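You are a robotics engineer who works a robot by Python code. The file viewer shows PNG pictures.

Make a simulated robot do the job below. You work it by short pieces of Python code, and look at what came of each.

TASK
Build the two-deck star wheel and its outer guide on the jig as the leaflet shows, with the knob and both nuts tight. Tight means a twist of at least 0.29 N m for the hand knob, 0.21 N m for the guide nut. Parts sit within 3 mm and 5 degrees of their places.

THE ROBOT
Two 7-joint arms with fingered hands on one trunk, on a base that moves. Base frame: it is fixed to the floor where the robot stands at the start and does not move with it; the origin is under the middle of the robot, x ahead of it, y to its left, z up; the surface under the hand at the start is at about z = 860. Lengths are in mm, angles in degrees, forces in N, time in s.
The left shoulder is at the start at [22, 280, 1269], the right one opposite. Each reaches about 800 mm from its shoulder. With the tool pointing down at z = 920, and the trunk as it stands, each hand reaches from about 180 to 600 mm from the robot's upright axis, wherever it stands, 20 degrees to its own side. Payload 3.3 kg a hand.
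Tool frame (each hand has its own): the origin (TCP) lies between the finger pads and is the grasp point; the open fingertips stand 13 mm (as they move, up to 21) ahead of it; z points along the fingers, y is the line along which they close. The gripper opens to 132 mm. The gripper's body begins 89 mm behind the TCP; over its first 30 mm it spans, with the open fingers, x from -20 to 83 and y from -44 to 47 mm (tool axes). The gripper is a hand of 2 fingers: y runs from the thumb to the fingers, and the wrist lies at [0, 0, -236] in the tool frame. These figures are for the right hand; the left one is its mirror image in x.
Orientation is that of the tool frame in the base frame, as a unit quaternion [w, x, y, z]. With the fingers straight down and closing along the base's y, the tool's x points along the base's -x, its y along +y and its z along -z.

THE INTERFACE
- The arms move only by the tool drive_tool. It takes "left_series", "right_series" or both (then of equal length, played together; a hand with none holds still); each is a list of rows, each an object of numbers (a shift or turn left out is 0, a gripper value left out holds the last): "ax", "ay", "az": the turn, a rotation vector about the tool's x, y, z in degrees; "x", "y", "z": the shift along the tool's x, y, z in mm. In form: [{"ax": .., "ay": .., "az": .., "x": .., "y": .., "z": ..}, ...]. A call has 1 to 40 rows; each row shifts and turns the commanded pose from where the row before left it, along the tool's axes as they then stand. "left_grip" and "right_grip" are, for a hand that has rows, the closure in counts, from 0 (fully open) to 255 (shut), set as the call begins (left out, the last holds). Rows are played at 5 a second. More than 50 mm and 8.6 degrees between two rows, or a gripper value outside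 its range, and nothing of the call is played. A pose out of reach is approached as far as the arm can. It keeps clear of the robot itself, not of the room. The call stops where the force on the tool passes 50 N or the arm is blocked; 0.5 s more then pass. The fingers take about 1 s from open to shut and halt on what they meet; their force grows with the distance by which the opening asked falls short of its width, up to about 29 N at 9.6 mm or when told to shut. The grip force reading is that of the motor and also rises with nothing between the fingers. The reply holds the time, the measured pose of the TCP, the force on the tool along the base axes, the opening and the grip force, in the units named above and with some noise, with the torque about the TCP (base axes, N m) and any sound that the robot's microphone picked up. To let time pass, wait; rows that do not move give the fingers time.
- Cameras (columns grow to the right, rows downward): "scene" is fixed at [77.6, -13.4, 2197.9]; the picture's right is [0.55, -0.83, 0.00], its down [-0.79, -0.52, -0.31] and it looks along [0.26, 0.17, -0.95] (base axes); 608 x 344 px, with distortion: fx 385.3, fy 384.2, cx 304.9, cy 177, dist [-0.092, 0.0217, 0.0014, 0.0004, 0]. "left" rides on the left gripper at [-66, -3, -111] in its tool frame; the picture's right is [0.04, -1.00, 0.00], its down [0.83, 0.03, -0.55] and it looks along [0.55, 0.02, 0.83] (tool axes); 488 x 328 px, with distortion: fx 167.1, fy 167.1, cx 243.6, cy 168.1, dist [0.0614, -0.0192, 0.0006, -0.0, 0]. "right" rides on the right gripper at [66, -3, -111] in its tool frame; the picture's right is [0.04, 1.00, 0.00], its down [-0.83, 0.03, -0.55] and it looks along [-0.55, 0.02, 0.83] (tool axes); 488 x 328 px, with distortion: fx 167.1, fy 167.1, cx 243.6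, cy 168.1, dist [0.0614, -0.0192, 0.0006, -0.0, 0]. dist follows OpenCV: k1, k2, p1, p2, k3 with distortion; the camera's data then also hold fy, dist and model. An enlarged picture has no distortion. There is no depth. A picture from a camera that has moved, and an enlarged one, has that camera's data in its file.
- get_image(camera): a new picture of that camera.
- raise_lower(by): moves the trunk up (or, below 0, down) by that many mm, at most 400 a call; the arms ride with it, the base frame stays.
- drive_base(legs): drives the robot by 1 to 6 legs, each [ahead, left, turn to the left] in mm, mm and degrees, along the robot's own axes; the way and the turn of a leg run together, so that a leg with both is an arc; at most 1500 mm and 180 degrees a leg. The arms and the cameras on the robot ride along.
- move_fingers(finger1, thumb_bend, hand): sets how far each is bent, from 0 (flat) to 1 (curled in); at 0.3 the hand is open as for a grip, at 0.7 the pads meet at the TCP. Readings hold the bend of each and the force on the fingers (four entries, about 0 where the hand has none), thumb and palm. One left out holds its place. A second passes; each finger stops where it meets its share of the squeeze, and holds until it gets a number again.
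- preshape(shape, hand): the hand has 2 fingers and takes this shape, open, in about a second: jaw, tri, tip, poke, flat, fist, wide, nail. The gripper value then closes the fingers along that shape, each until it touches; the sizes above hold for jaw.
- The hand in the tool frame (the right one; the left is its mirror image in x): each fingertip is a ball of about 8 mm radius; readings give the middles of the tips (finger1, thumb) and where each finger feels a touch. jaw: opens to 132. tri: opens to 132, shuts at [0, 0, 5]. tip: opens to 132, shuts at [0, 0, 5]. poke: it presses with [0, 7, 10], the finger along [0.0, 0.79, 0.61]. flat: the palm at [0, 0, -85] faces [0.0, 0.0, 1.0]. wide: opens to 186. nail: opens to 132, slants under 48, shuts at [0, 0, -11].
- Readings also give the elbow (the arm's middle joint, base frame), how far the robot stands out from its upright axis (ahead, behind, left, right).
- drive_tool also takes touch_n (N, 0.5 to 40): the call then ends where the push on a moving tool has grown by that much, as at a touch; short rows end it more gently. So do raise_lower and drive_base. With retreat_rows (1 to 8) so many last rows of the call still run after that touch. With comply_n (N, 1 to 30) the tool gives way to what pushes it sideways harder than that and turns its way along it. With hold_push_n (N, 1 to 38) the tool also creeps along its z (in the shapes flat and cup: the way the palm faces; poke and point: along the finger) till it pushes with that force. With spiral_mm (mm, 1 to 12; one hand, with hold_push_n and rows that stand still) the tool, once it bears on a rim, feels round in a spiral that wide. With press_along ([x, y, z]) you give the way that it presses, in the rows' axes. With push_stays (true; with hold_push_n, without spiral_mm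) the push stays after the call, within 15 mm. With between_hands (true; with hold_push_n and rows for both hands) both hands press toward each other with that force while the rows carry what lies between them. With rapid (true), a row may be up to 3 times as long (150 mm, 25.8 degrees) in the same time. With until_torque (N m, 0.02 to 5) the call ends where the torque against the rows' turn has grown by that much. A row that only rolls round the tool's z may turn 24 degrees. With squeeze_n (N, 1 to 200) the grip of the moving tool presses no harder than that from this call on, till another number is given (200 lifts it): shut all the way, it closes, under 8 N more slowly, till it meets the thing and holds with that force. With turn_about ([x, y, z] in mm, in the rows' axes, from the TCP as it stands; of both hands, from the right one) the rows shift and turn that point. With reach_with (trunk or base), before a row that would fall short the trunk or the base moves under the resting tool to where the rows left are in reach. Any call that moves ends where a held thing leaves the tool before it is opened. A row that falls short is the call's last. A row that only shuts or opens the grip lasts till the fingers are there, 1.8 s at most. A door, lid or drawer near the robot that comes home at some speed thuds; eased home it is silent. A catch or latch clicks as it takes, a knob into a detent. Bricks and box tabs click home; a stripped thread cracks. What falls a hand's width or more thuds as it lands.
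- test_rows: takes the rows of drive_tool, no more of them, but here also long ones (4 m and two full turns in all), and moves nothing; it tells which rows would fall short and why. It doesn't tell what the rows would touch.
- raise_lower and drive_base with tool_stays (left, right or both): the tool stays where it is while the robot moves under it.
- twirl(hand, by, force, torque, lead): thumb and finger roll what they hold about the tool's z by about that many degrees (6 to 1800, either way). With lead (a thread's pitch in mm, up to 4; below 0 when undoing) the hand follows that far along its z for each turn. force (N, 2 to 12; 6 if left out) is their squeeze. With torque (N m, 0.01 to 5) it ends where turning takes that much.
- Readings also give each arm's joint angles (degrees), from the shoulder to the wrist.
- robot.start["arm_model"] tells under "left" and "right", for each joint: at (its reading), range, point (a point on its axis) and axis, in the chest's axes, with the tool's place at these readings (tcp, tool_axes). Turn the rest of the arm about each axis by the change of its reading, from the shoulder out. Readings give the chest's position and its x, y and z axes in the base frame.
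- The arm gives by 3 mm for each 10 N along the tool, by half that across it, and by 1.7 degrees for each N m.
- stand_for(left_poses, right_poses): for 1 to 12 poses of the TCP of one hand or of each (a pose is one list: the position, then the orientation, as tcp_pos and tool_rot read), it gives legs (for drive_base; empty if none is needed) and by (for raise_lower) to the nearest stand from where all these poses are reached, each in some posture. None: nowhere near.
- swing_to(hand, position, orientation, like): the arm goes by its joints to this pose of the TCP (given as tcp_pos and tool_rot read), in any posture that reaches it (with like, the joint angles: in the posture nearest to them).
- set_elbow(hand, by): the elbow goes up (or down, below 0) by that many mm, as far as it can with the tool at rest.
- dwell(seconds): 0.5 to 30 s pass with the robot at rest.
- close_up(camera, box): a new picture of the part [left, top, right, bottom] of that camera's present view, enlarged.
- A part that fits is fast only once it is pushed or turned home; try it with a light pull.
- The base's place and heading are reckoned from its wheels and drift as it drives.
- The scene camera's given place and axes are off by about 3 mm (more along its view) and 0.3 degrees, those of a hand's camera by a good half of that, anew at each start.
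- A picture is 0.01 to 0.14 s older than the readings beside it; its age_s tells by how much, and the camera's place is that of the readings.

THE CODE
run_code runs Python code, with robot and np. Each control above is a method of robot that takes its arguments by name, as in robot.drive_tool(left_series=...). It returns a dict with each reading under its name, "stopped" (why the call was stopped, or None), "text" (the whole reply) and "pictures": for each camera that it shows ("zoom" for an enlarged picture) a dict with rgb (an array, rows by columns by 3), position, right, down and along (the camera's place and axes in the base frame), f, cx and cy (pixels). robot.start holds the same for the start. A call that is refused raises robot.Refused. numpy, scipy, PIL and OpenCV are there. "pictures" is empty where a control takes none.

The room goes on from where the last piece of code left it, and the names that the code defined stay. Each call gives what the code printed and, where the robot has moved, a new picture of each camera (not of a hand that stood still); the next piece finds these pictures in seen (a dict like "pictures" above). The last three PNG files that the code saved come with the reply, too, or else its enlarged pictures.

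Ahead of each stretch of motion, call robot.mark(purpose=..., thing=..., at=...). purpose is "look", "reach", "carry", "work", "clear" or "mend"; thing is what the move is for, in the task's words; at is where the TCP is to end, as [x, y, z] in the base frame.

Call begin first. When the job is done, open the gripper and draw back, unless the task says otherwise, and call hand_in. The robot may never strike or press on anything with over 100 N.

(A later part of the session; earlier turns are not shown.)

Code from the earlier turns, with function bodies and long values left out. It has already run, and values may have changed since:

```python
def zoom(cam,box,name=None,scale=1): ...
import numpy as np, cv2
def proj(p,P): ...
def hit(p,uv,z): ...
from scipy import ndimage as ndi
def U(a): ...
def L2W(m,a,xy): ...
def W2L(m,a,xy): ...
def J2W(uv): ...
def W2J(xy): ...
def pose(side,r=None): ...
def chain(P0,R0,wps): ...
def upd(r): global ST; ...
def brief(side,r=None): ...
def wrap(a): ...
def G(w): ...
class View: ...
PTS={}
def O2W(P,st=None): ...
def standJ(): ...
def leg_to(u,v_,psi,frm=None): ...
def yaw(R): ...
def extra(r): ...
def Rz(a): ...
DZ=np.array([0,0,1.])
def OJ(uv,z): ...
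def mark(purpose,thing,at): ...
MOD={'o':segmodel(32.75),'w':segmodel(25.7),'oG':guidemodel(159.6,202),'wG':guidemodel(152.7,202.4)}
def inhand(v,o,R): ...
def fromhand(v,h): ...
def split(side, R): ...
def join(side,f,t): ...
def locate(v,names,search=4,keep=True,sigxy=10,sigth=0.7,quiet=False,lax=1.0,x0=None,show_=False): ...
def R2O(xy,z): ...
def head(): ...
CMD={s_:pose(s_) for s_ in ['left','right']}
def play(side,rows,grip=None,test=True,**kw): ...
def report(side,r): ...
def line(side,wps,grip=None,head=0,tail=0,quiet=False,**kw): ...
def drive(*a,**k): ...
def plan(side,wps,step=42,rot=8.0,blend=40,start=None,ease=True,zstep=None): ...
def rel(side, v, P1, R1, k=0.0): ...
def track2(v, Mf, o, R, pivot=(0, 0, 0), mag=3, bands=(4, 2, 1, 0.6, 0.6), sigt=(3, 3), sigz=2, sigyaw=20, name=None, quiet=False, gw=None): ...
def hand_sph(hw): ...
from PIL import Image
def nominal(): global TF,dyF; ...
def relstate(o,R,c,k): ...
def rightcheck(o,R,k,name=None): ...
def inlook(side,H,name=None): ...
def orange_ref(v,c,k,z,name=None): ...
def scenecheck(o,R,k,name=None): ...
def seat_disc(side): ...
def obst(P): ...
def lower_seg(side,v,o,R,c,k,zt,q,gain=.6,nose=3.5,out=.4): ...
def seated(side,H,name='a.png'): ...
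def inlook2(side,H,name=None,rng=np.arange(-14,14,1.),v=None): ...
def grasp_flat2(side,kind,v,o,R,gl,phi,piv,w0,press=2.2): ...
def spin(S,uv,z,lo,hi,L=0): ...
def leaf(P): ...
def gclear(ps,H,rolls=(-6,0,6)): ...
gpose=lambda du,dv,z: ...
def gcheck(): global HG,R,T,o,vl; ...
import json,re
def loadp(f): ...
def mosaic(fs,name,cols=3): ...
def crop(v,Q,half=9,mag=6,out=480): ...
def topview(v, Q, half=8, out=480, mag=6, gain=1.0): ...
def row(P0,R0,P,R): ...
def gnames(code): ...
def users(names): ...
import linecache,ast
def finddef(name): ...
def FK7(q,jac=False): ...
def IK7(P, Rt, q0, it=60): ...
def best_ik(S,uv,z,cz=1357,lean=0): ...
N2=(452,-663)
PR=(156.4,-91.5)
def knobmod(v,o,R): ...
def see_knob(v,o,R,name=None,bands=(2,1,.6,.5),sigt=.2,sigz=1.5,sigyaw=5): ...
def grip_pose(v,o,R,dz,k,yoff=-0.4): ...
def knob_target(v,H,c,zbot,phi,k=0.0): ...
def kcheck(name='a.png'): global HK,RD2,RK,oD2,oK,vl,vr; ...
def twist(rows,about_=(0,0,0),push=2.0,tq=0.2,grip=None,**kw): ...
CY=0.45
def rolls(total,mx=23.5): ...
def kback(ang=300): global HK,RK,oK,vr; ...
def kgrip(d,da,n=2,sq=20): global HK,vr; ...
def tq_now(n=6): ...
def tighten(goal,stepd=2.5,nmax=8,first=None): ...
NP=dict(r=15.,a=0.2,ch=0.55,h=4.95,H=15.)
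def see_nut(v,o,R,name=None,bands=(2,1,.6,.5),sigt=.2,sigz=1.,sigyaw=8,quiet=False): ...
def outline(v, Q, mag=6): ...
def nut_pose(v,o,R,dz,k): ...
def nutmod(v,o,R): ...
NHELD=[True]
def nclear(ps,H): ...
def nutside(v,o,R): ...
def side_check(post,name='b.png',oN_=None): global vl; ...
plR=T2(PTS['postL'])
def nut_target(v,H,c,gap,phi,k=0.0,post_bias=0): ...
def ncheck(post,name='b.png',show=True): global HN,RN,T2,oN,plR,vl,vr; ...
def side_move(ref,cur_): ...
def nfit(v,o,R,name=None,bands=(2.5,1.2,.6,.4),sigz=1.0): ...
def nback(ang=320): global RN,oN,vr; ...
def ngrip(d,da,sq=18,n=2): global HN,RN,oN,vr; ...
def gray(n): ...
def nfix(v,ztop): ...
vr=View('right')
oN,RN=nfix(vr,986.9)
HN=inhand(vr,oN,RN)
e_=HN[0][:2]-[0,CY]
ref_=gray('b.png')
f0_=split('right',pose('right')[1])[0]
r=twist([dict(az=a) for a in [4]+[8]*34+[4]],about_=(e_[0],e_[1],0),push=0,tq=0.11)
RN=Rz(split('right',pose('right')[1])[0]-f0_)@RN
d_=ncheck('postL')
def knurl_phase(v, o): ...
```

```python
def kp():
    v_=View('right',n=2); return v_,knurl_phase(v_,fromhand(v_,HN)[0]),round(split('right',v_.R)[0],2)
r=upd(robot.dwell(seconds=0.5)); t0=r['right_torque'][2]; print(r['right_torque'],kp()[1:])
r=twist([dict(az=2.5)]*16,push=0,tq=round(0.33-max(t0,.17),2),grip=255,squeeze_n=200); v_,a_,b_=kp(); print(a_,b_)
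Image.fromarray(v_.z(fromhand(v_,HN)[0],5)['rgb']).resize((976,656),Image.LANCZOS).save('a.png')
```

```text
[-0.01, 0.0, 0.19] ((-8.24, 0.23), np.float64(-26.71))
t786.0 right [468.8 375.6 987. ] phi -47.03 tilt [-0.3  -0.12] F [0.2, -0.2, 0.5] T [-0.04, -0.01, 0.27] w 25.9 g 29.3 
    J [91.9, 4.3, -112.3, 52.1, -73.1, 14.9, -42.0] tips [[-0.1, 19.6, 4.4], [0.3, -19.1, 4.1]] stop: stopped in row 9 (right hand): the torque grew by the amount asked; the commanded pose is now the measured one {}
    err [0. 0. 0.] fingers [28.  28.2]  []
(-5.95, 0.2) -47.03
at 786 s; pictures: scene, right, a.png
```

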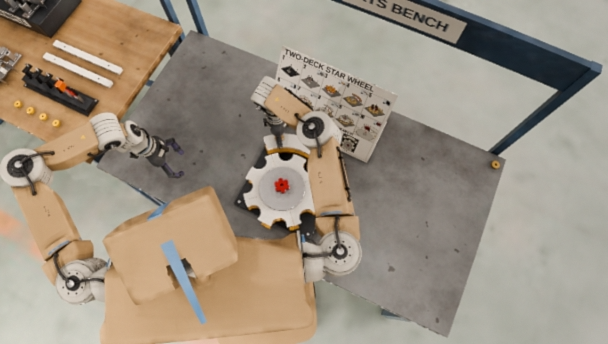

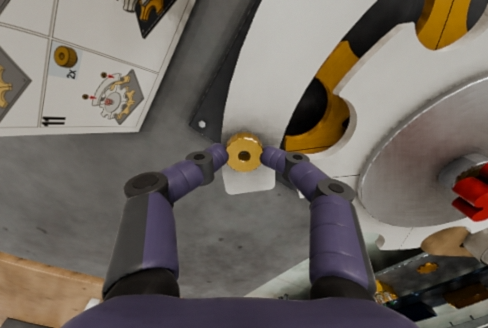

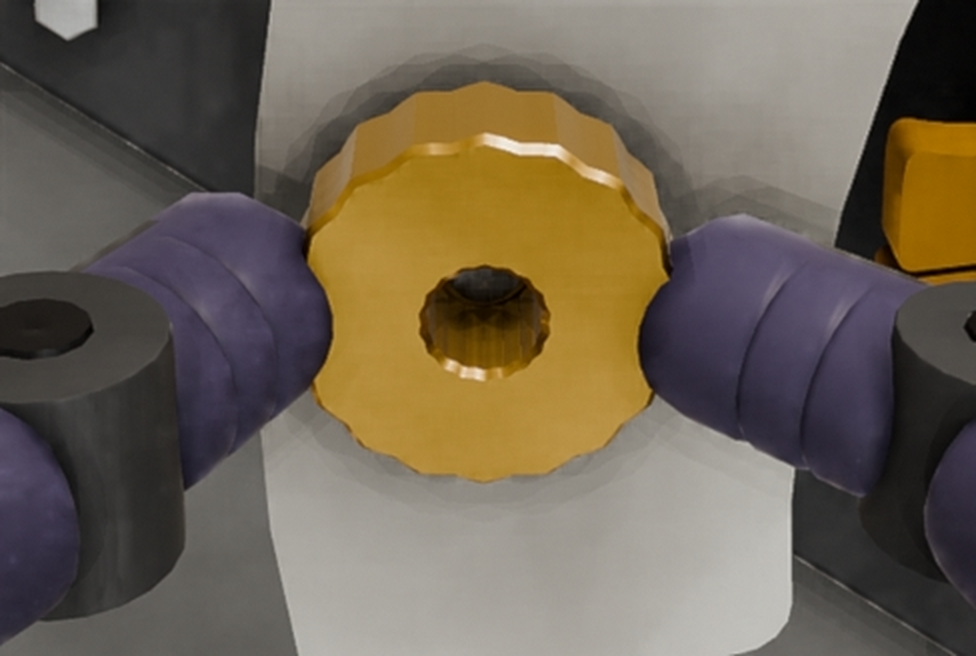

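```python
r=twist([dict(az=2.5)]*4,push=0,tq=0.16); v_,a_,b_=kp(); print(a_,b_)
r=upd(robot.dwell(seconds=0.5)); print(r['right_torque'],extra(r))
vl=View('left'); pk=vl.z(plR+[0,0,12],6); Image.fromarray(pk['rgb']).resize((976,656),Image.LANCZOS).rotate(180).save('a.png')
```

```text
t787.4 right [467.6 377.7 987.3] phi -57.23 tilt [-0.41 -0.04] F [-2.7, 2.0, 0.3] T [0.03, 0.06, 0.01] w 25.5 g 29.0 
    J [92.3, 3.7, -113.6, 51.9, -72.3, 16.2, -31.3] tips [[-0.1, 19.6, 4.4], [0.3, -19.1, 4.1]] stop: None {}
    err [0. 0. 0.] fingers [24.9 24.7]  []
(-9.98, 0.18) -57.24
[0.05, -0.01, 0.02] []
at 788 s; pictures: scene, right, a.png
```

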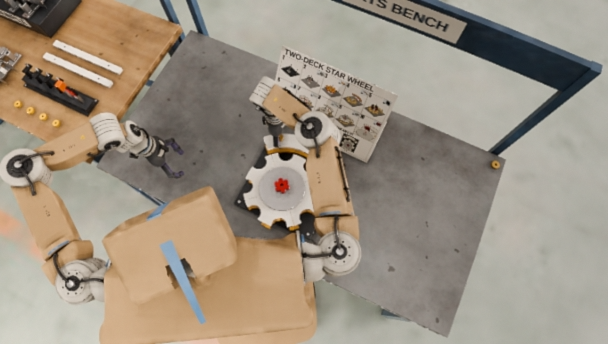

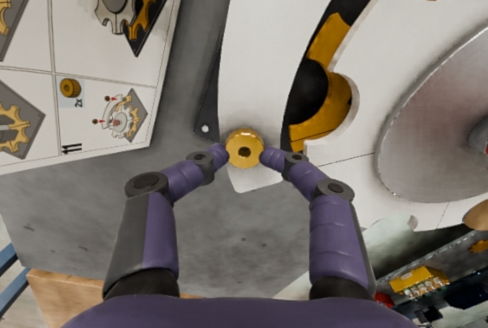

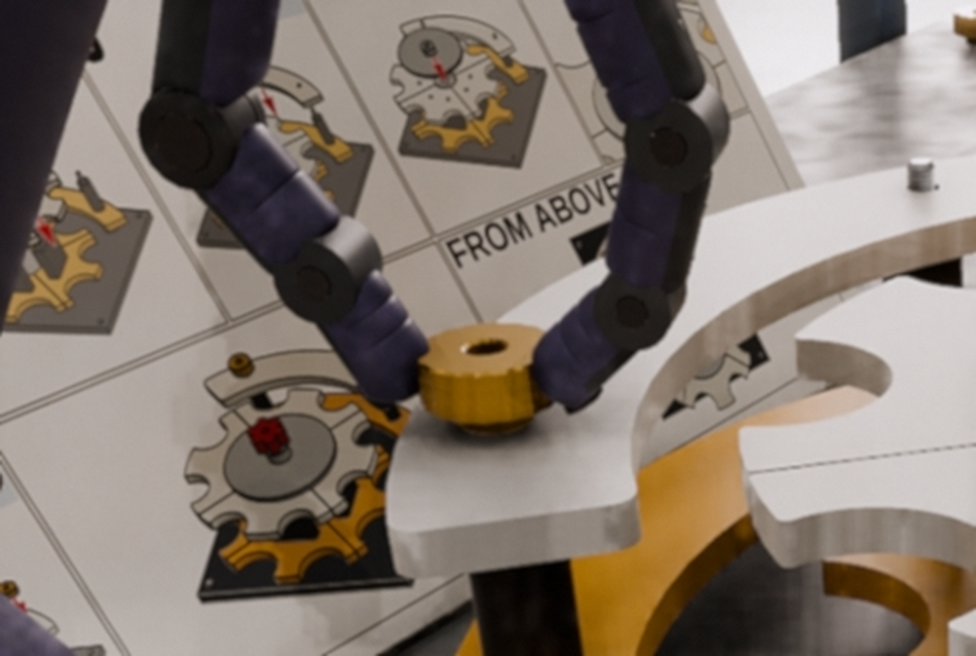

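```python
vr=View('right'); oN,RN=nfix(vr,986.9); d_=vr.R.T@(oN-vr.P); print('nut in tool',d_)
mark('work','guide nut',oN-0.8*DZ)
r=upd(robot.drive_tool(right_series=[dict(x=0.),dict(x=float(d_[0]*.8),y=float((d_[1]-CY)*.8),z=float(np.clip(d_[2]+.8,-1,1)))],right_grip=G(36))); CMD['right']=pose('right')
vr=View('right'); oN,RN=nfix(vr,986.9); d_=vr.R.T@(oN-vr.P); print('nut in tool',d_,knurl_phase(vr,oN))
ZT=d_[2]; ngrip(d_,0.,sq=200,n=3); oN,RN=nfix(vr,986.9); HN=inhand(vr,oN,RN); print(HN[0],kp()[1:])
```

```text
nut in tool [4.19 0.97 0.36]
nut in tool [-1.59  0.74 -0.42] (-8.12, 0.24)
gripped [-3.34  1.73 -0.91] 22.9 29.4 [3.7, -2.3, 0.4]
[-3.31  1.73 -0.9 ] ((-8.1, 0.24), np.float64(-57.36))
at 791 s; pictures: scene, right, 6412_zoom.png, 6413_zoom.png, 6416_zoom.png
```

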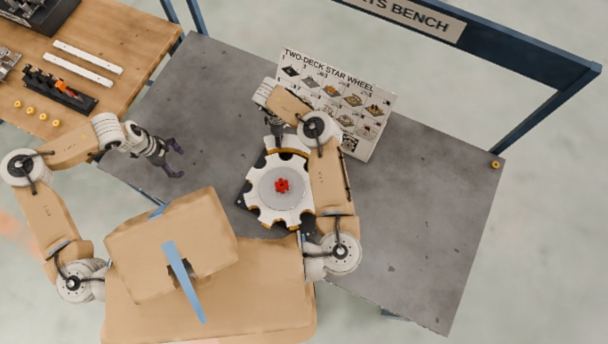

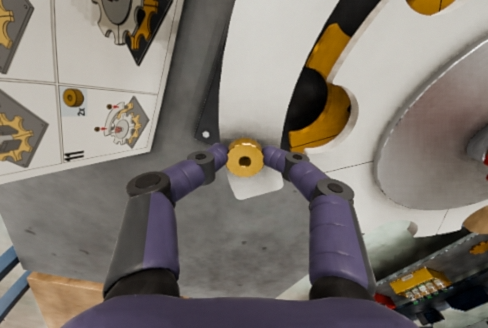

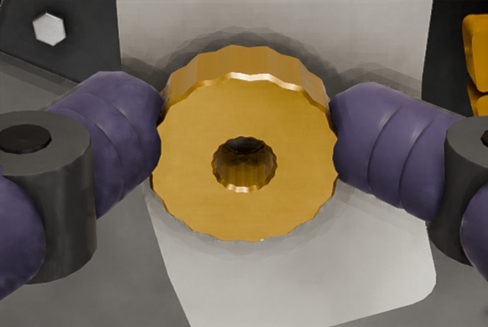

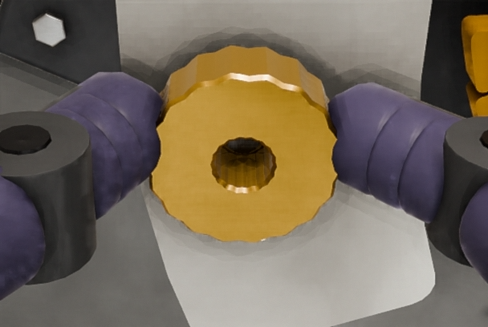

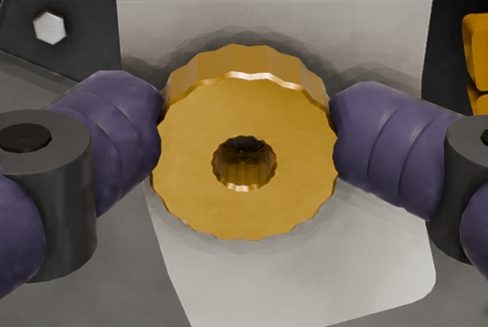

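```python
def centre_open(ztop,tol=0.6,tries=3,gain=0.6):
    global vr,oN,RN
    for i in range(tries+1):
        vr=View('right'); oN,RN=nfix(vr,ztop); d=vr.R.T@(oN-vr.P); print('nut in tool',d)
        if (abs(d[0])<tol and abs(d[1]-CY)<1.3) or i==tries: return d
        upd(robot.drive_tool(right_series=[dict(x=float(d[0]*gain),y=float((d[1]-CY)*gain))])); CMD['right']=pose('right')
r=upd(robot.drive_tool(right_series=[dict(x=-0.6,y=.4),dict(x=-0.6,y=.3)],right_grip=G(35))); CMD['right']=pose('right')
d_=centre_open(986.9)
ZT=d_[2]; ngrip(d_*[.4,1,1],0.,sq=26,n=2); oN,RN=nfix(vr,986.9); HN=inhand(vr,oN,RN); print(HN[0],kp()[1:])
```

```text
nut in tool [-0.17  0.94 -0.79]
gripped [-1.06  0.71 -1.94] 25.5 25.8 [2.7, -0.9, 0.0]
[-1.14  0.72 -1.8 ] ((-8.16, 0.22), np.float64(-57.28))
at 794 s; pictures: scene, 6433_zoom.png, 6434_zoom.png, 6437_zoom.png
```

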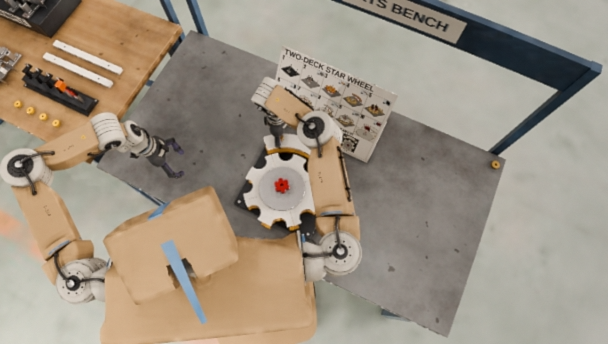

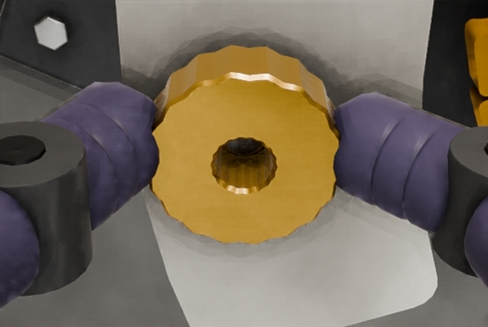

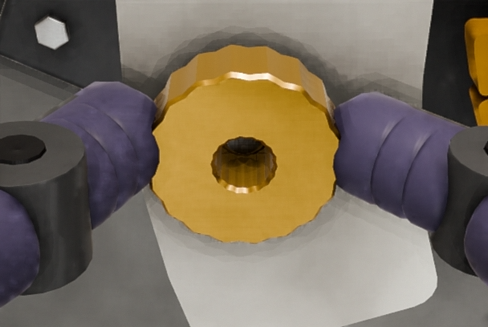

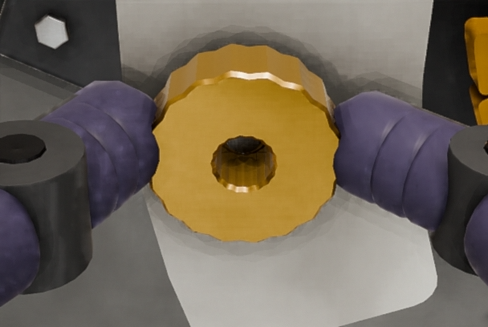

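```python
r=twist([dict(x=-.4,az=1.),dict(x=-.3,az=1.5)]+[dict(az=1.5)]*5,push=0,tq=0.27); v_,a_,b_=kp(); print(a_,b_)
oN,RN=nfix(v_,986.9); print(inhand(v_,oN,RN)[0],knurl_phase(v_,oN))
Image.fromarray(v_.z(oN,5)['rgb']).resize((976,656),Image.LANCZOS).save('a.png')
```

```text
t795.8 right [468.5 374.2 984.4] phi -67.16 tilt [ 0.03 -0.16] F [3.6, 1.7, -0.3] T [-0.01, 0.03, 0.08] w 25.5 g 25.7 
    J [92.8, 4.5, -114.4, 54.4, -71.3, 15.7, -19.5] tips [[0.3, 19.0, 4.7], [0.1, -19.9, 3.6]] stop: None {}
    err [0. 0. 0.] fingers [21.9 25.7]  []
(-2.36, 0.25) -67.2
[ 1.19  0.23 -2.27] (-8.09, 0.22)
at 796 s; pictures: scene, right, a.png
```

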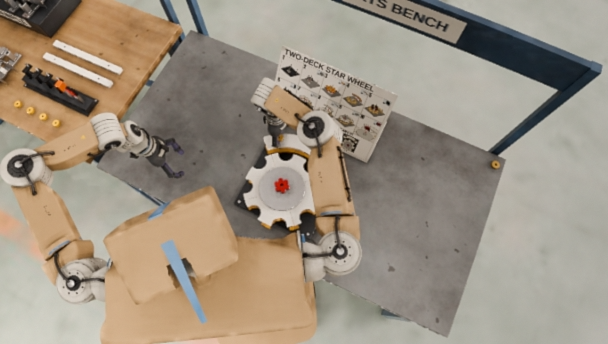

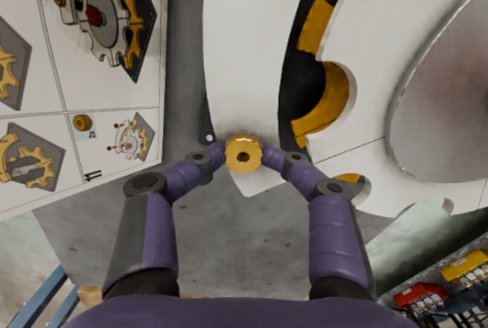

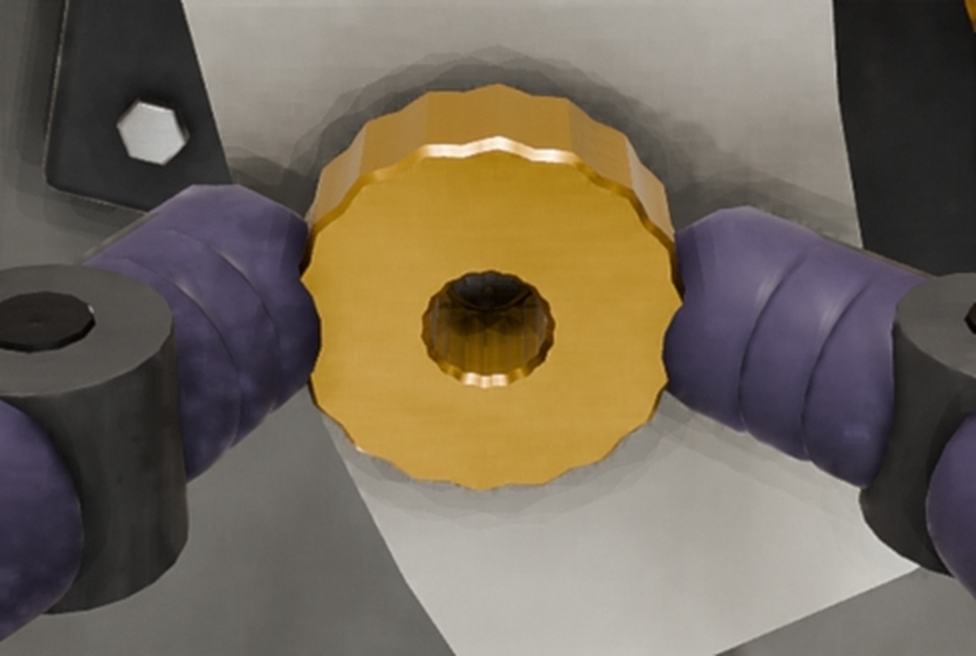

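```python
def legclear(S):
    d=np.array([[-190,-640.],[-150,-640],[-190,-680]])-S[:2]; q=np.abs(d@Rz(S[2])[:2,:2])-[280,260]; return (np.linalg.norm(np.maximum(q,0),axis=1)+np.minimum(q.max(1),0)).min()
for cz in(1350,1290,1230):
  for S_ in[(-345,-300,60),(-345,-325,56),(-345,-300,52),(-345,-345,50)]:
    out=[]
    for L in(10,15,20,25,30):
        q,e,m,el=best_ik(S_,N2,877,cz,L); out.append('L%d %s'%(L,'m%2.0f J4 %2.0f'%(m,q[3]) if e<1 else 'X%3.0f'%e))
    q,e,m,el=best_ik(S_,PR,987,cz); print(cz,S_,'leg %.0f'%legclear(np.array(S_,float)),' | '.join(out),' PR m%.0f e%.0f J4 %.0f'%(m,e,q[3]))
sv=View('scene'); Q=np.r_[J2W((470,-650)),861.4]; Image.fromarray(topview(sv,Q,half=70,out=840)).save('a.png')
vl=View('left'); pk=vl.z(OJ((470,-650),900),5); Image.fromarray(pk['rgb']).resize((976,656),Image.LANCZOS).rotate(180).save('b.png')
```

```text
1350 (-345, -300, 60) leg 44 L10 X 39 | L15 X 23 | L20 X  7 | L25 m27 J4 29 | L30 m39 J4 41  PR m15 e0 J4 83
1350 (-345, -325, 56) leg 45 L10 X 32 | L15 X 16 | L20 X  1 | L25 m32 J4 34 | L30 m42 J4 45  PR m15 e0 J4 66
1350 (-345, -300, 52) leg 71 L10 X 44 | L15 X 28 | L20 X 12 | L25 m14 J4 16 | L30 m33 J4 35  PR m15 e0 J4 66
1350 (-345, -345, 50) leg 48 L10 X 34 | L15 X 17 | L20 X  2 | L25 m26 J4 28 | L30 m40 J4 42  PR m14 e0 J4 32
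1290 (-345, -300, 60) leg 44 L10 X 17 | L15 m15 J4 17 | L20 m32 J4 38 | L25 m13 J4 34 | L30 m21 J4 47  PR m13 e0 J4 88
1290 (-345, -325, 56) leg 45 L10 X 10 | L15 m14 J4 16 | L20 m35 J4 37 | L25 m37 J4 50 | L30 m35 J4 59  PR m13 e0 J4 71
1290 (-345, -300, 52) leg 71 L10 X 21 | L15 X  4 | L20 m18 J4 20 | L25 m39 J4 41 | L30 m40 J4 52  PR m13 e0 J4 72
1290 (-345, -345, 50) leg 48 L10 X 30 | L15 m11 J4 14 | L20 m27 J4 29 | L25 m44 J4 47 | L30 m43 J4 57  PR m12 e0 J4 42
1230 (-345, -300, 60) leg 44 L10 X  1 | L15 m17 J4 19 | L20 m27 J4 38 | L25 m25 J4 47 | L30 m28 J4 57  PR m11 e0 J4 89
1230 (-345, -325, 56) leg 45 L10 m 4 J4  9 | L15 m15 J4 17 | L20 m31 J4 42 | L25 m33 J4 55 | L30 m28 J4 64  PR m12 e0 J4 73
1230 (-345, -300, 52) leg 71 L10 X 30 | L15 m 8 J4 13 | L20 m26 J4 28 | L25 m36 J4 48 | L30 m35 J4 59  PR m12 e0 J4 73
1230 (-345, -345, 50) leg 48 L10 X 35 | L15 m15 J4 17 | L20 m28 J4 38 | L25 m34 J4 54 | L30 m39 J4 64  PR m11 e0 J4 46
at 796 s; pictures: a.png, b.png
```

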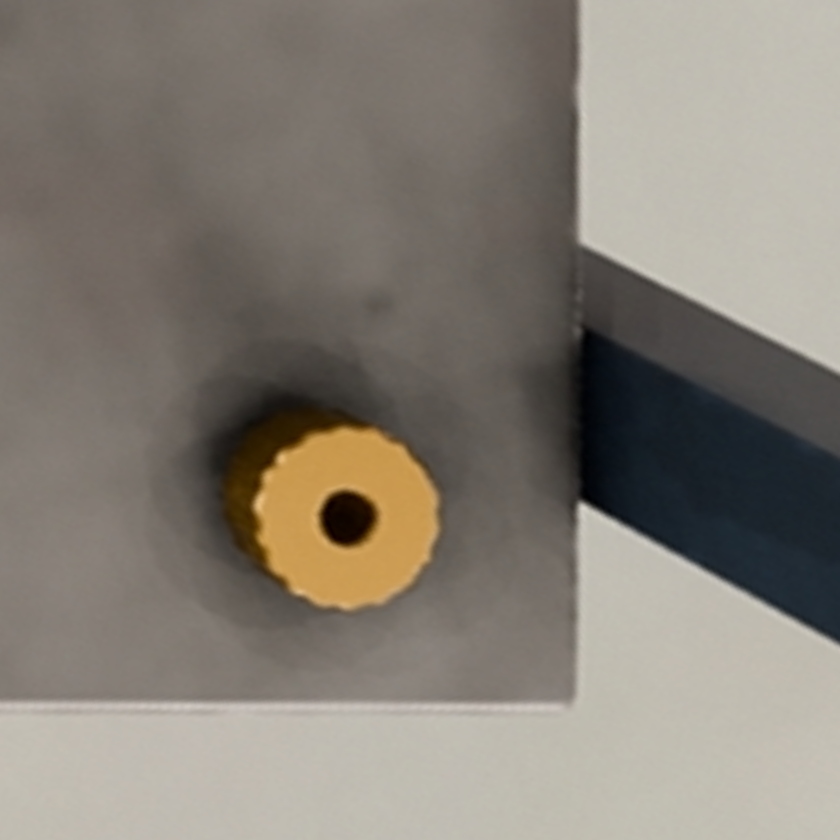

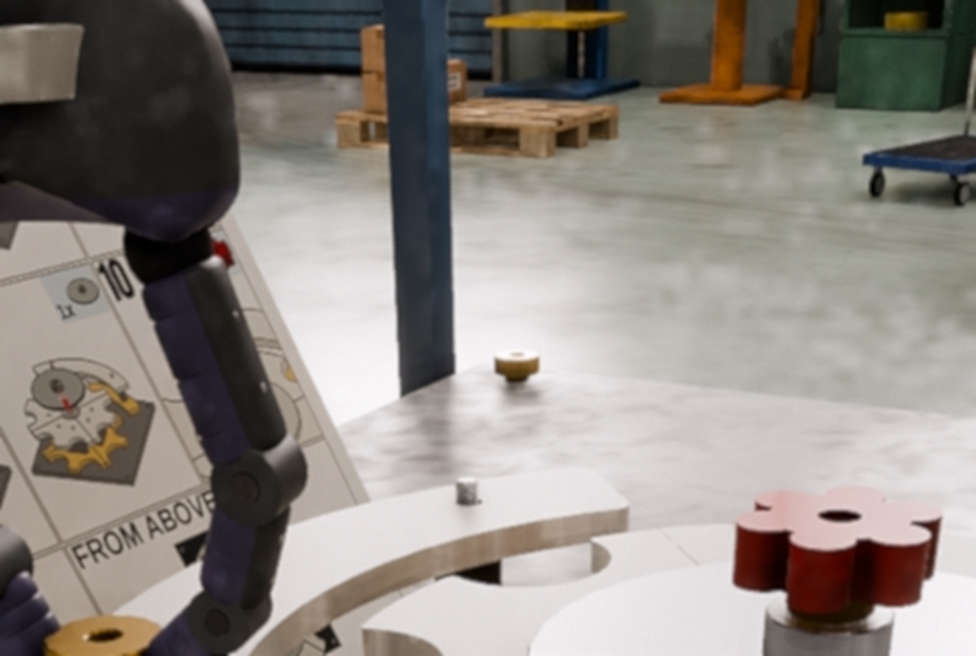

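```python
r=robot.get_image(camera='left'); Image.fromarray(r['pictures']['left']['rgb']).resize((976,656),Image.LANCZOS).save('a.png')
p_=zoom('left',[0,0,240,200]); Image.fromarray(p_['rgb']).resize((976,int(976*p_['rgb'].shape[0]/p_['rgb'].shape[1])),Image.LANCZOS).save('b.png')
hits=[]
for k,e in list(linecache.cache.items()):
    if k.startswith('code') and len(e)==4:
        for l in e[2]:
            if re.search(r'\bdrive\(',l) and 'def ' not in l: hits.append((k,l.strip()[:170]))
for h_ in hits: print(h_)
```

```text
('code31', "r=drive((-390,-198,42)); brief('right')")
('code38', "r=drive(S,tool_stays='right'); brief('right')")
('code55', "r=drive(S,tool_stays='right'); brief('right')")
('code65', "r=drive((-365,0,-30)); brief('left')")
('code93', "r=drive((-376,-25,-35),tool_stays='left'); brief('left')")
('code104', 'r=drive((-345,-298,79))')
('code118', 'r=drive((-382,-203,44.5))')
('code145', 'r=drive(S)')
('code159', 'r=drive((-347,-211,44.5))')
('code185', 'r=drive((-345,-160,57.5))')
('code208', 'r=drive((-345,8,-22))')
('code239', "if 'drive((' in l or 'drive_base(' in l: print(k,l.strip()[:150])")
('code240', 'r=drive((-346,296,-61))')
('code249', 'r=drive(S1)')
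('code279', 'r=drive(S5)')
('code310', "r=drive(S1); brief('right'); brief('left')")
at 796 s; pictures: a.png, b.png
```

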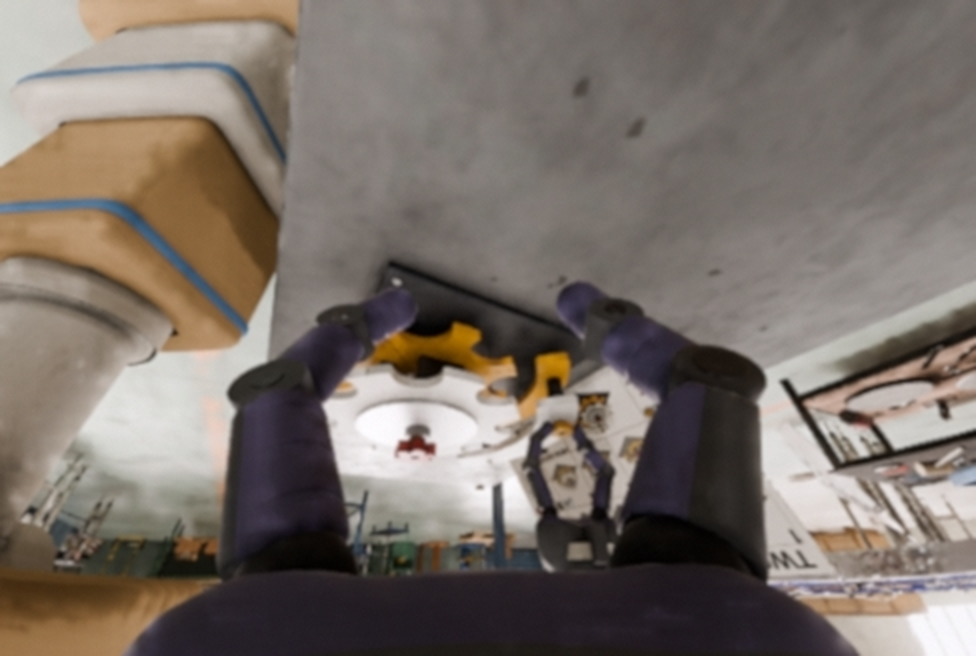

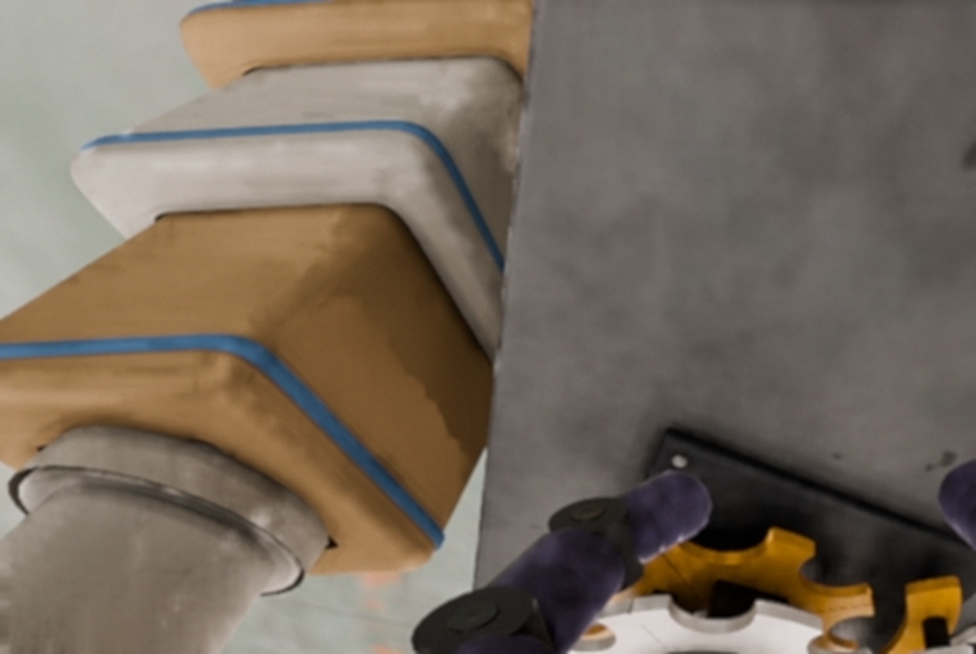

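```python
N2=(450.,-662.); S2=(-345,-312,58); LN=27
print([round(legclear(np.array([*L2W(standJ()[:2],standJ()[2],(lambda t:np.array([[np.sin(t),-(1-np.cos(t))],[1-np.cos(t),np.sin(t)]])/t@np.array(leg_to(*S2)[:2])*s)(np.radians(leg_to(*S2)[2]*s))),standJ()[2]+leg_to(*S2)[2]*s]))) for s in(.5,.7,.85,1)])
xy2=W2L(np.array(S2[:2],float),S2[2],np.array(N2)); az2=np.degrees(np.arctan2(xy2[1]+280,xy2[0]-22)); h_=head(); f2=h_+az2+180-360
R2_=join('right',f2,(0,-LN)); print(xy2,az2,Rz(-h_)@R2_[:,2])
Pg=R2O(xy2,877.7); Ph=Pg-R2_[:,2]*60+[0,0,8]
Pc,Rc=CMD['right']; f0_=split('right',Rc)[0]; print(f0_,f2)
wps=[(Pc+[0,0,50],f0_-3,(0,0)),(OJ((175,-120),1035),f0_-38,(0,-3)),(OJ((195,-380),1005),f0_-85,(0,-14)),(Ph,f2,(0,-LN))]
ps,st=plan('right',wps,step=44,rot=8,blend=35,start=CMD['right'],zstep=22); rows=[dict(x=0.)]*1+chain(*st,ps); print(len(rows))
print([np.round(np.r_[p_[0]-Pc,wrap(split('right',p_[1])[0]-f0_)],1).tolist() for p_ in ps[:6]])
print(robot.test_rows(right_series=rows)['text'][:300])
print(robot.test_rows(right_series=rows+chain(*ps[-1],[(Pg,R2_),(Pg+12*np.r_[U(f2+180),0],R2_)]))['text'][:300])
hs=hand_sph(30); print(min(leaf(P_+hs[:,:3]@R_.T).min() for P_,R_ in ps), W2J(O2W(Ph)[:2]))
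```

```text
[193, 134, 89, 45]
[ 124.47 -859.67] -79.97531518933563 [ 0.08 -0.45 -0.89]
-67.19231009955058 -218.67531518933563
25
[[0.0, 0.0, 6.4, -0.4], [0.0, 0.0, 21.3, -1.3], [1.7, -6.5, 42.0, -3.6], [10.8, -41.8, 50.1, -10.1], [21.5, -82.9, 50.2, -17.2], [32.2, -124.1, 50.3, -24.2]]
every row is in reach
right fingertips at the last pose, as now bent (base frame): [[643.0, -355.0, 933.0], [619.0, -385.0, 934.0]]
every row is in reach
right fingertips at the last pose, as now bent (base frame): [[674.0, -379.0, 871.0], [649.0, -409.0, 872.0]]
141.87260585652166 [ 200.64 -667.69]
at 796 s; pictures: scene
```

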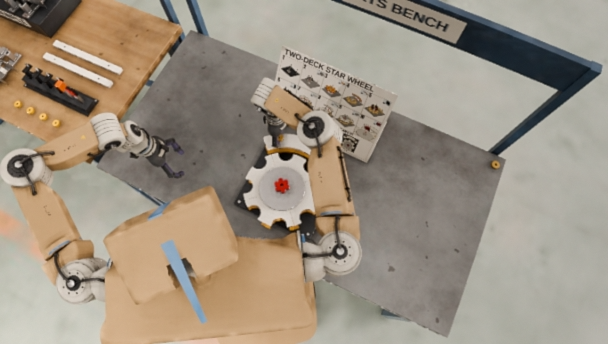

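```python
vr=View('right'); T2,_=locate(vr,['b1','b2','b3','b4','postR'],search=4,keep=False,sigxy=6,sigth=.5)
og,Rg=track2(vr,lambda *a_:MOD['wG'],T2(PTS['postL'])-Rz(8.4)@[157.6,91,7.6],Rz(8.4),pivot=(157.6,91,0),sigt=(.2,.2),sigz=3,sigyaw=2,bands=(2,1.2,.8,.6),name='b.png')
zg=(og+Rg@[157.6,91,0])[2]; print('guide hole',og+Rg@[157.6,91,0],'post',T2(PTS['postL']))
for H_ in(15,16,17):
    o_,R_=nfit(vr,np.r_[oN[:2],zg+H_],RN,sigz=.05); p=vr.z(o_,5); t=np.arange(0,360,1.); c=np.degrees(np.arctan2(*(vr.p['position']-o_)[1::-1])); n=np.stack([np.cos(np.radians(t)),np.sin(np.radians(t)),0*t],1)
    k=np.abs((t-c+180)%360-180)>125; s=np.arange(13.5,16.5,.02); q=proj(p,o_-.3*DZ+s[None,:,None]*n[k][:,None]); y=ndi.map_coordinates((p['rgb'][...,0].astype(float)-p['rgb'][...,2]),[q[...,1],q[...,0]],order=1)
    rr=s[(-ndi.gaussian_filter1d(y,4,axis=1,order=1)).argmax(1)]; print(H_,o_,rr.max(),rr.mean(),rr.min())
o_,R_=see_nut(vr,o_,R_,'a.png',sigz=5,bands=(.8,.5,.4))
```

```text
located b4:0.00 shift [-1.68 -1.02 -0.01 -0.    0.    0.01]
track2 ['7/72:-0.03', '30/70:-0.02', '9/20:+0.01', '26/70:-0.02'] pivot [467.56 373.14 969.06] yaw 9.35 tilt [0.16 0.06]
guide hole [467.56 373.14 969.06] post [468.38 372.88 978.79]
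15 [467.91 374.25 984.06] 15.33999999999996 15.051636363636328 14.779999999999973
16 [468.17 373.74 985.06] 15.219999999999963 14.925818181818153 14.619999999999976
17 [468.37 373.15 986.06] 15.139999999999965 14.829272727272697 14.539999999999978
track2 ['23/24:-0.02', '18/24:-0.05', '25/31:-0.06'] pivot [468.9  372.06 988.26] yaw 87.19 tilt [-0. -0.]
at 796 s; pictures: b.png, a.png
```

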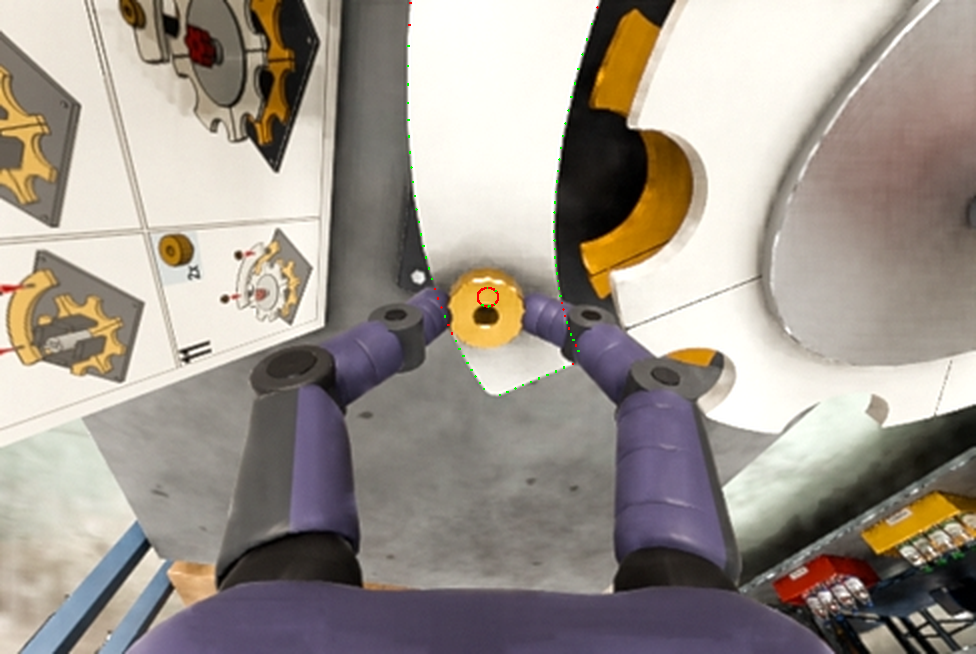

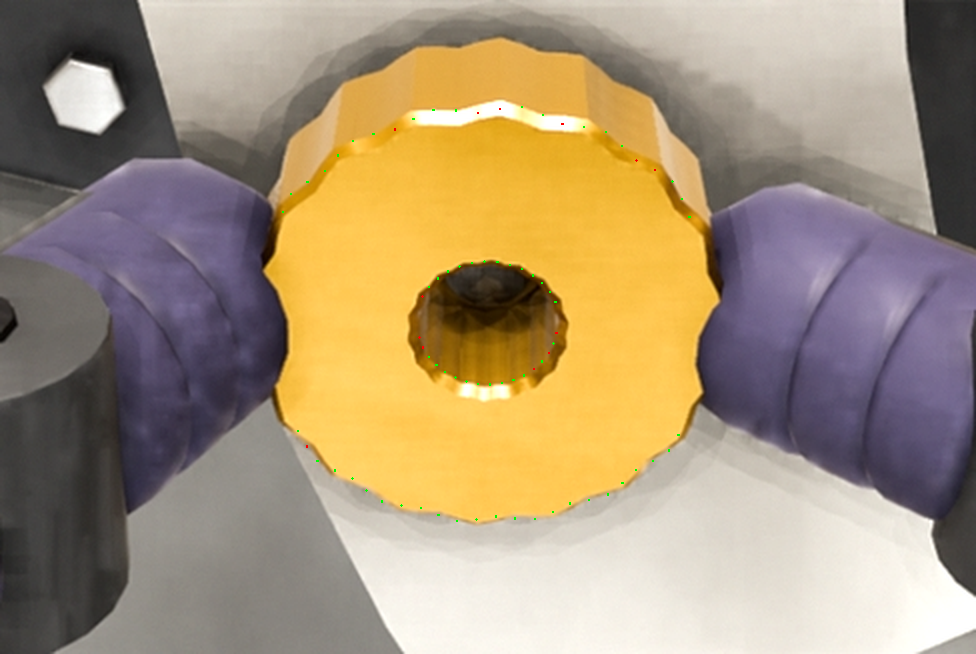

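```python
NP['r']=15.35
mark('clear','guide nut',Pc+[0,0,50])
mark('reach','guide nut',Ph)
r=play('right',rows,grip=G(48)); report('right',r); assert r['stopped'] is None
mark('reach','guide nut',OJ(np.array(N2)-27*U(-22),939))
r=drive(S2); brief('right'); nominal()
vr=View('right'); Qn=OJ(N2,877.4); pk=vr.z(Qn,4); Image.fromarray(pk['rgb']).resize((976,656),Image.LANCZOS).save('b.png')
```

```text
t802.8 right [ 630.6 -367.2  936.8] phi 141.03 tilt [ 19.86 -16.39] F [-0.8, 1.0, -0.9] T [-0.04, 0.04, 0.01] w 49.0 g 0.0 
    J [122.1, 110.0, -137.7, 62.1, -47.5, -16.8, 32.8] tips [[-0.1, 31.9, 5.2], [0.5, -33.0, 4.7]] stop: None {}
    err [-2.93  0.37 -2.36] fingers [0.  0.1]  []
legs [[-204.25 -202.7    25.81]]
stand [-348.59 -311.19   58.69] None t 805.5 [472.0, 305.0, 479.0, 855.0] []
t805.5 right [ 853.5 -308.5  935.7] phi 167.76 tilt [25.09 -5.62] F [-0.4, 0.7, 0.0] T [-0.02, 0.01, 0.0] w 49.0 g 0.0 
    J [122.2, 110.0, -138.0, 61.8, -47.4, -16.6, 32.7] tips [[-0.1, 31.9, 5.2], [0.5, -33.0, 4.7]] stop: None {}
at 805 s; pictures: scene, right, left, b.png
```

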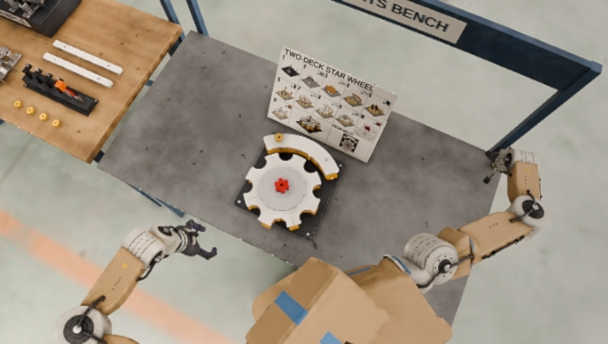

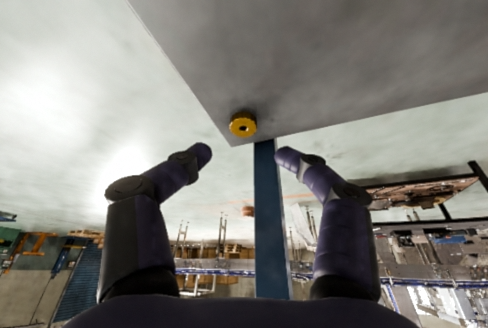

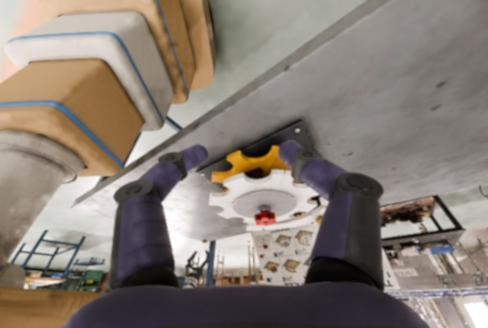

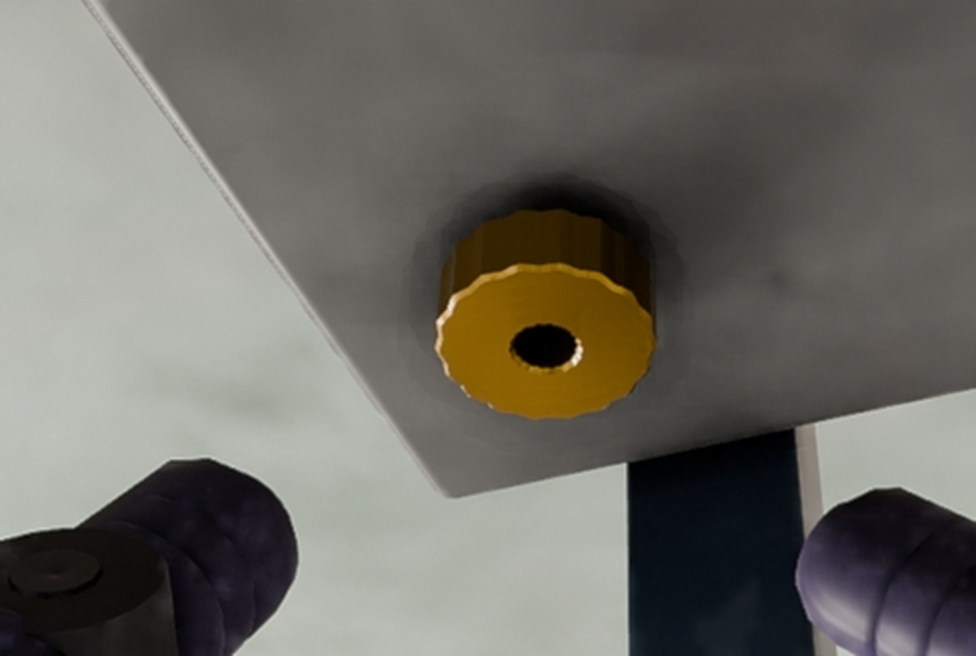

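```python
NHELD[0]=False
o0=hit(pk,np.array([[546/2-.5,346/2-.5]]),877.2)[0]; print(o0,Qn)
oN,RN=nfit(vr,o0,np.eye(3),sigz=.05); print('fixed z',oN,yaw(RN),knurl_phase(vr,oN))
o_,R_=see_nut(vr,oN,RN,'a.png',sigz=10,bands=(.8,.5,.4))
# width between the side silhouettes
def nut_width(v,o,zs=(-2,-9)):
    p=v.z(o,6); C=v.p['position']; a=np.degrees(np.arctan2(*(C-o)[1::-1])); out=[]
    for sg in(1,-1):
        n=np.r_[U(a+sg*90),0]; s=np.arange(13,18,.02); zz=np.linspace(*zs,20); X=o+zz[:,None,None]*DZ+s[None,:,None]*n; q=proj(p,X)
        I=p['rgb'].astype(float); y=ndi.map_coordinates(I[...,2],[q[...,1],q[...,0]],order=1).mean(0); out.append(s[np.abs(ndi.gaussian_filter1d(y,3,order=1)).argmax()])
    return out
print(nut_width(vr,oN)); print('nut in tool',vr.R.T@(oN-vr.P))
```

```text
[ 884.2  -315.48  877.2 ] [ 878.85 -322.48  877.4 ]
fixed z [ 884.56 -315.65  877.2 ] 0.020706577751862246 (2.92, 0.19)
track2 ['36/36:-0.06', '18/31:+0.26', '34/34:-0.01'] pivot [ 885.48 -315.85  876.35] yaw -0.02 tilt [-0.05 -0.05]
[np.float64(13.599999999999987), np.float64(15.399999999999949)]
nut in tool [-2.06  0.15 67.07]
at 805 s; pictures: a.png
```

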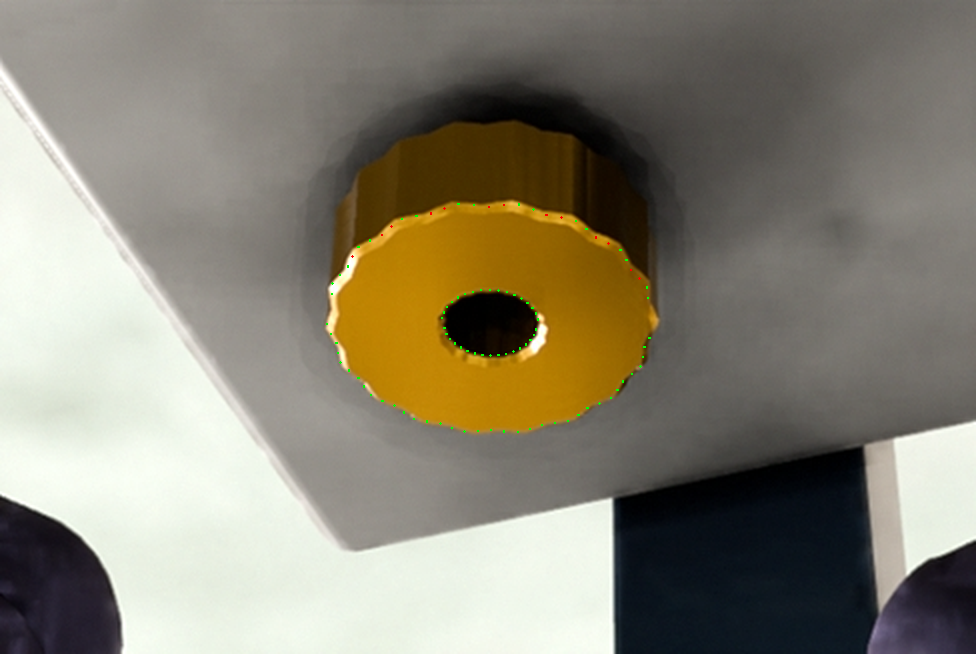

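```python
def nfit2(v,o,sigz=1.5,R=np.eye(3)):
    o_,R_=see_nut(v,o,R,None,bands=(3,1.5,.8),sigz=sigz,quiet=True); ph=knurl_phase(v,o_)[0]
    return see_nut(v,o_,Rz(ph),'a.png',bands=(.8,.5,.4),sigz=sigz)
BALL=np.array([0,CY,4.5]); DEP=3.8
oN,RN=nfit2(vr,oN,sigz=.8); Pc,Rc=CMD['right']
Pg=oN-DEP*DZ-vr.R@BALL; Pn,Rn=rel('right',vr,Pg-vr.R[:,2]*20+[0,0,2],vr.R,0)
mark('reach','guide nut',Pg)
r=line('right',[(Pc+(Pn-Pc)*.2,Rn,1),(Pc+(Pn-Pc)*.6,Rn,1),(Pc+(Pn-Pc)*.9,Rn,1),(Pn,Rn,1)],grip=G(45))
vr=View('right'); oN,RN=nfit2(vr,oN,sigz=2); print('grip point - ball',vr.R.T@(oN-DEP*DZ-vr.P)-BALL)
```

```text
track2 ['35/36:-0.05', '16/31:+0.19', '34/34:-0.00'] pivot [ 885.34 -315.78  876.49] yaw 0.88 tilt [-0.02 -0.02]
t806.7 right [ 874.3 -313.2  898.8] phi 167.78 tilt [24.97 -5.6 ] F [-0.4, 0.6, 0.0] T [-0.02, 0.0, 0.01] w 45.6 g 0.1 
    J [159.1, 117.2, -146.0, 38.0, -45.9, -26.1, -0.3] tips [[0.3, 29.6, 5.1], [-0.2, -31.1, 4.3]] stop: None {}
    err [-0.25  0.54  2.34] fingers [0.1 0. ]  []
track2 ['36/36:-0.02', '0/31:+0.51', '34/34:-0.03'] pivot [ 886.83 -316.53  876.11] yaw 2.81 tilt [-0.07 -0.06]
grip point - ball [ 0.9  -0.5  24.69]
at 807 s; pictures: scene, right, a.png
```

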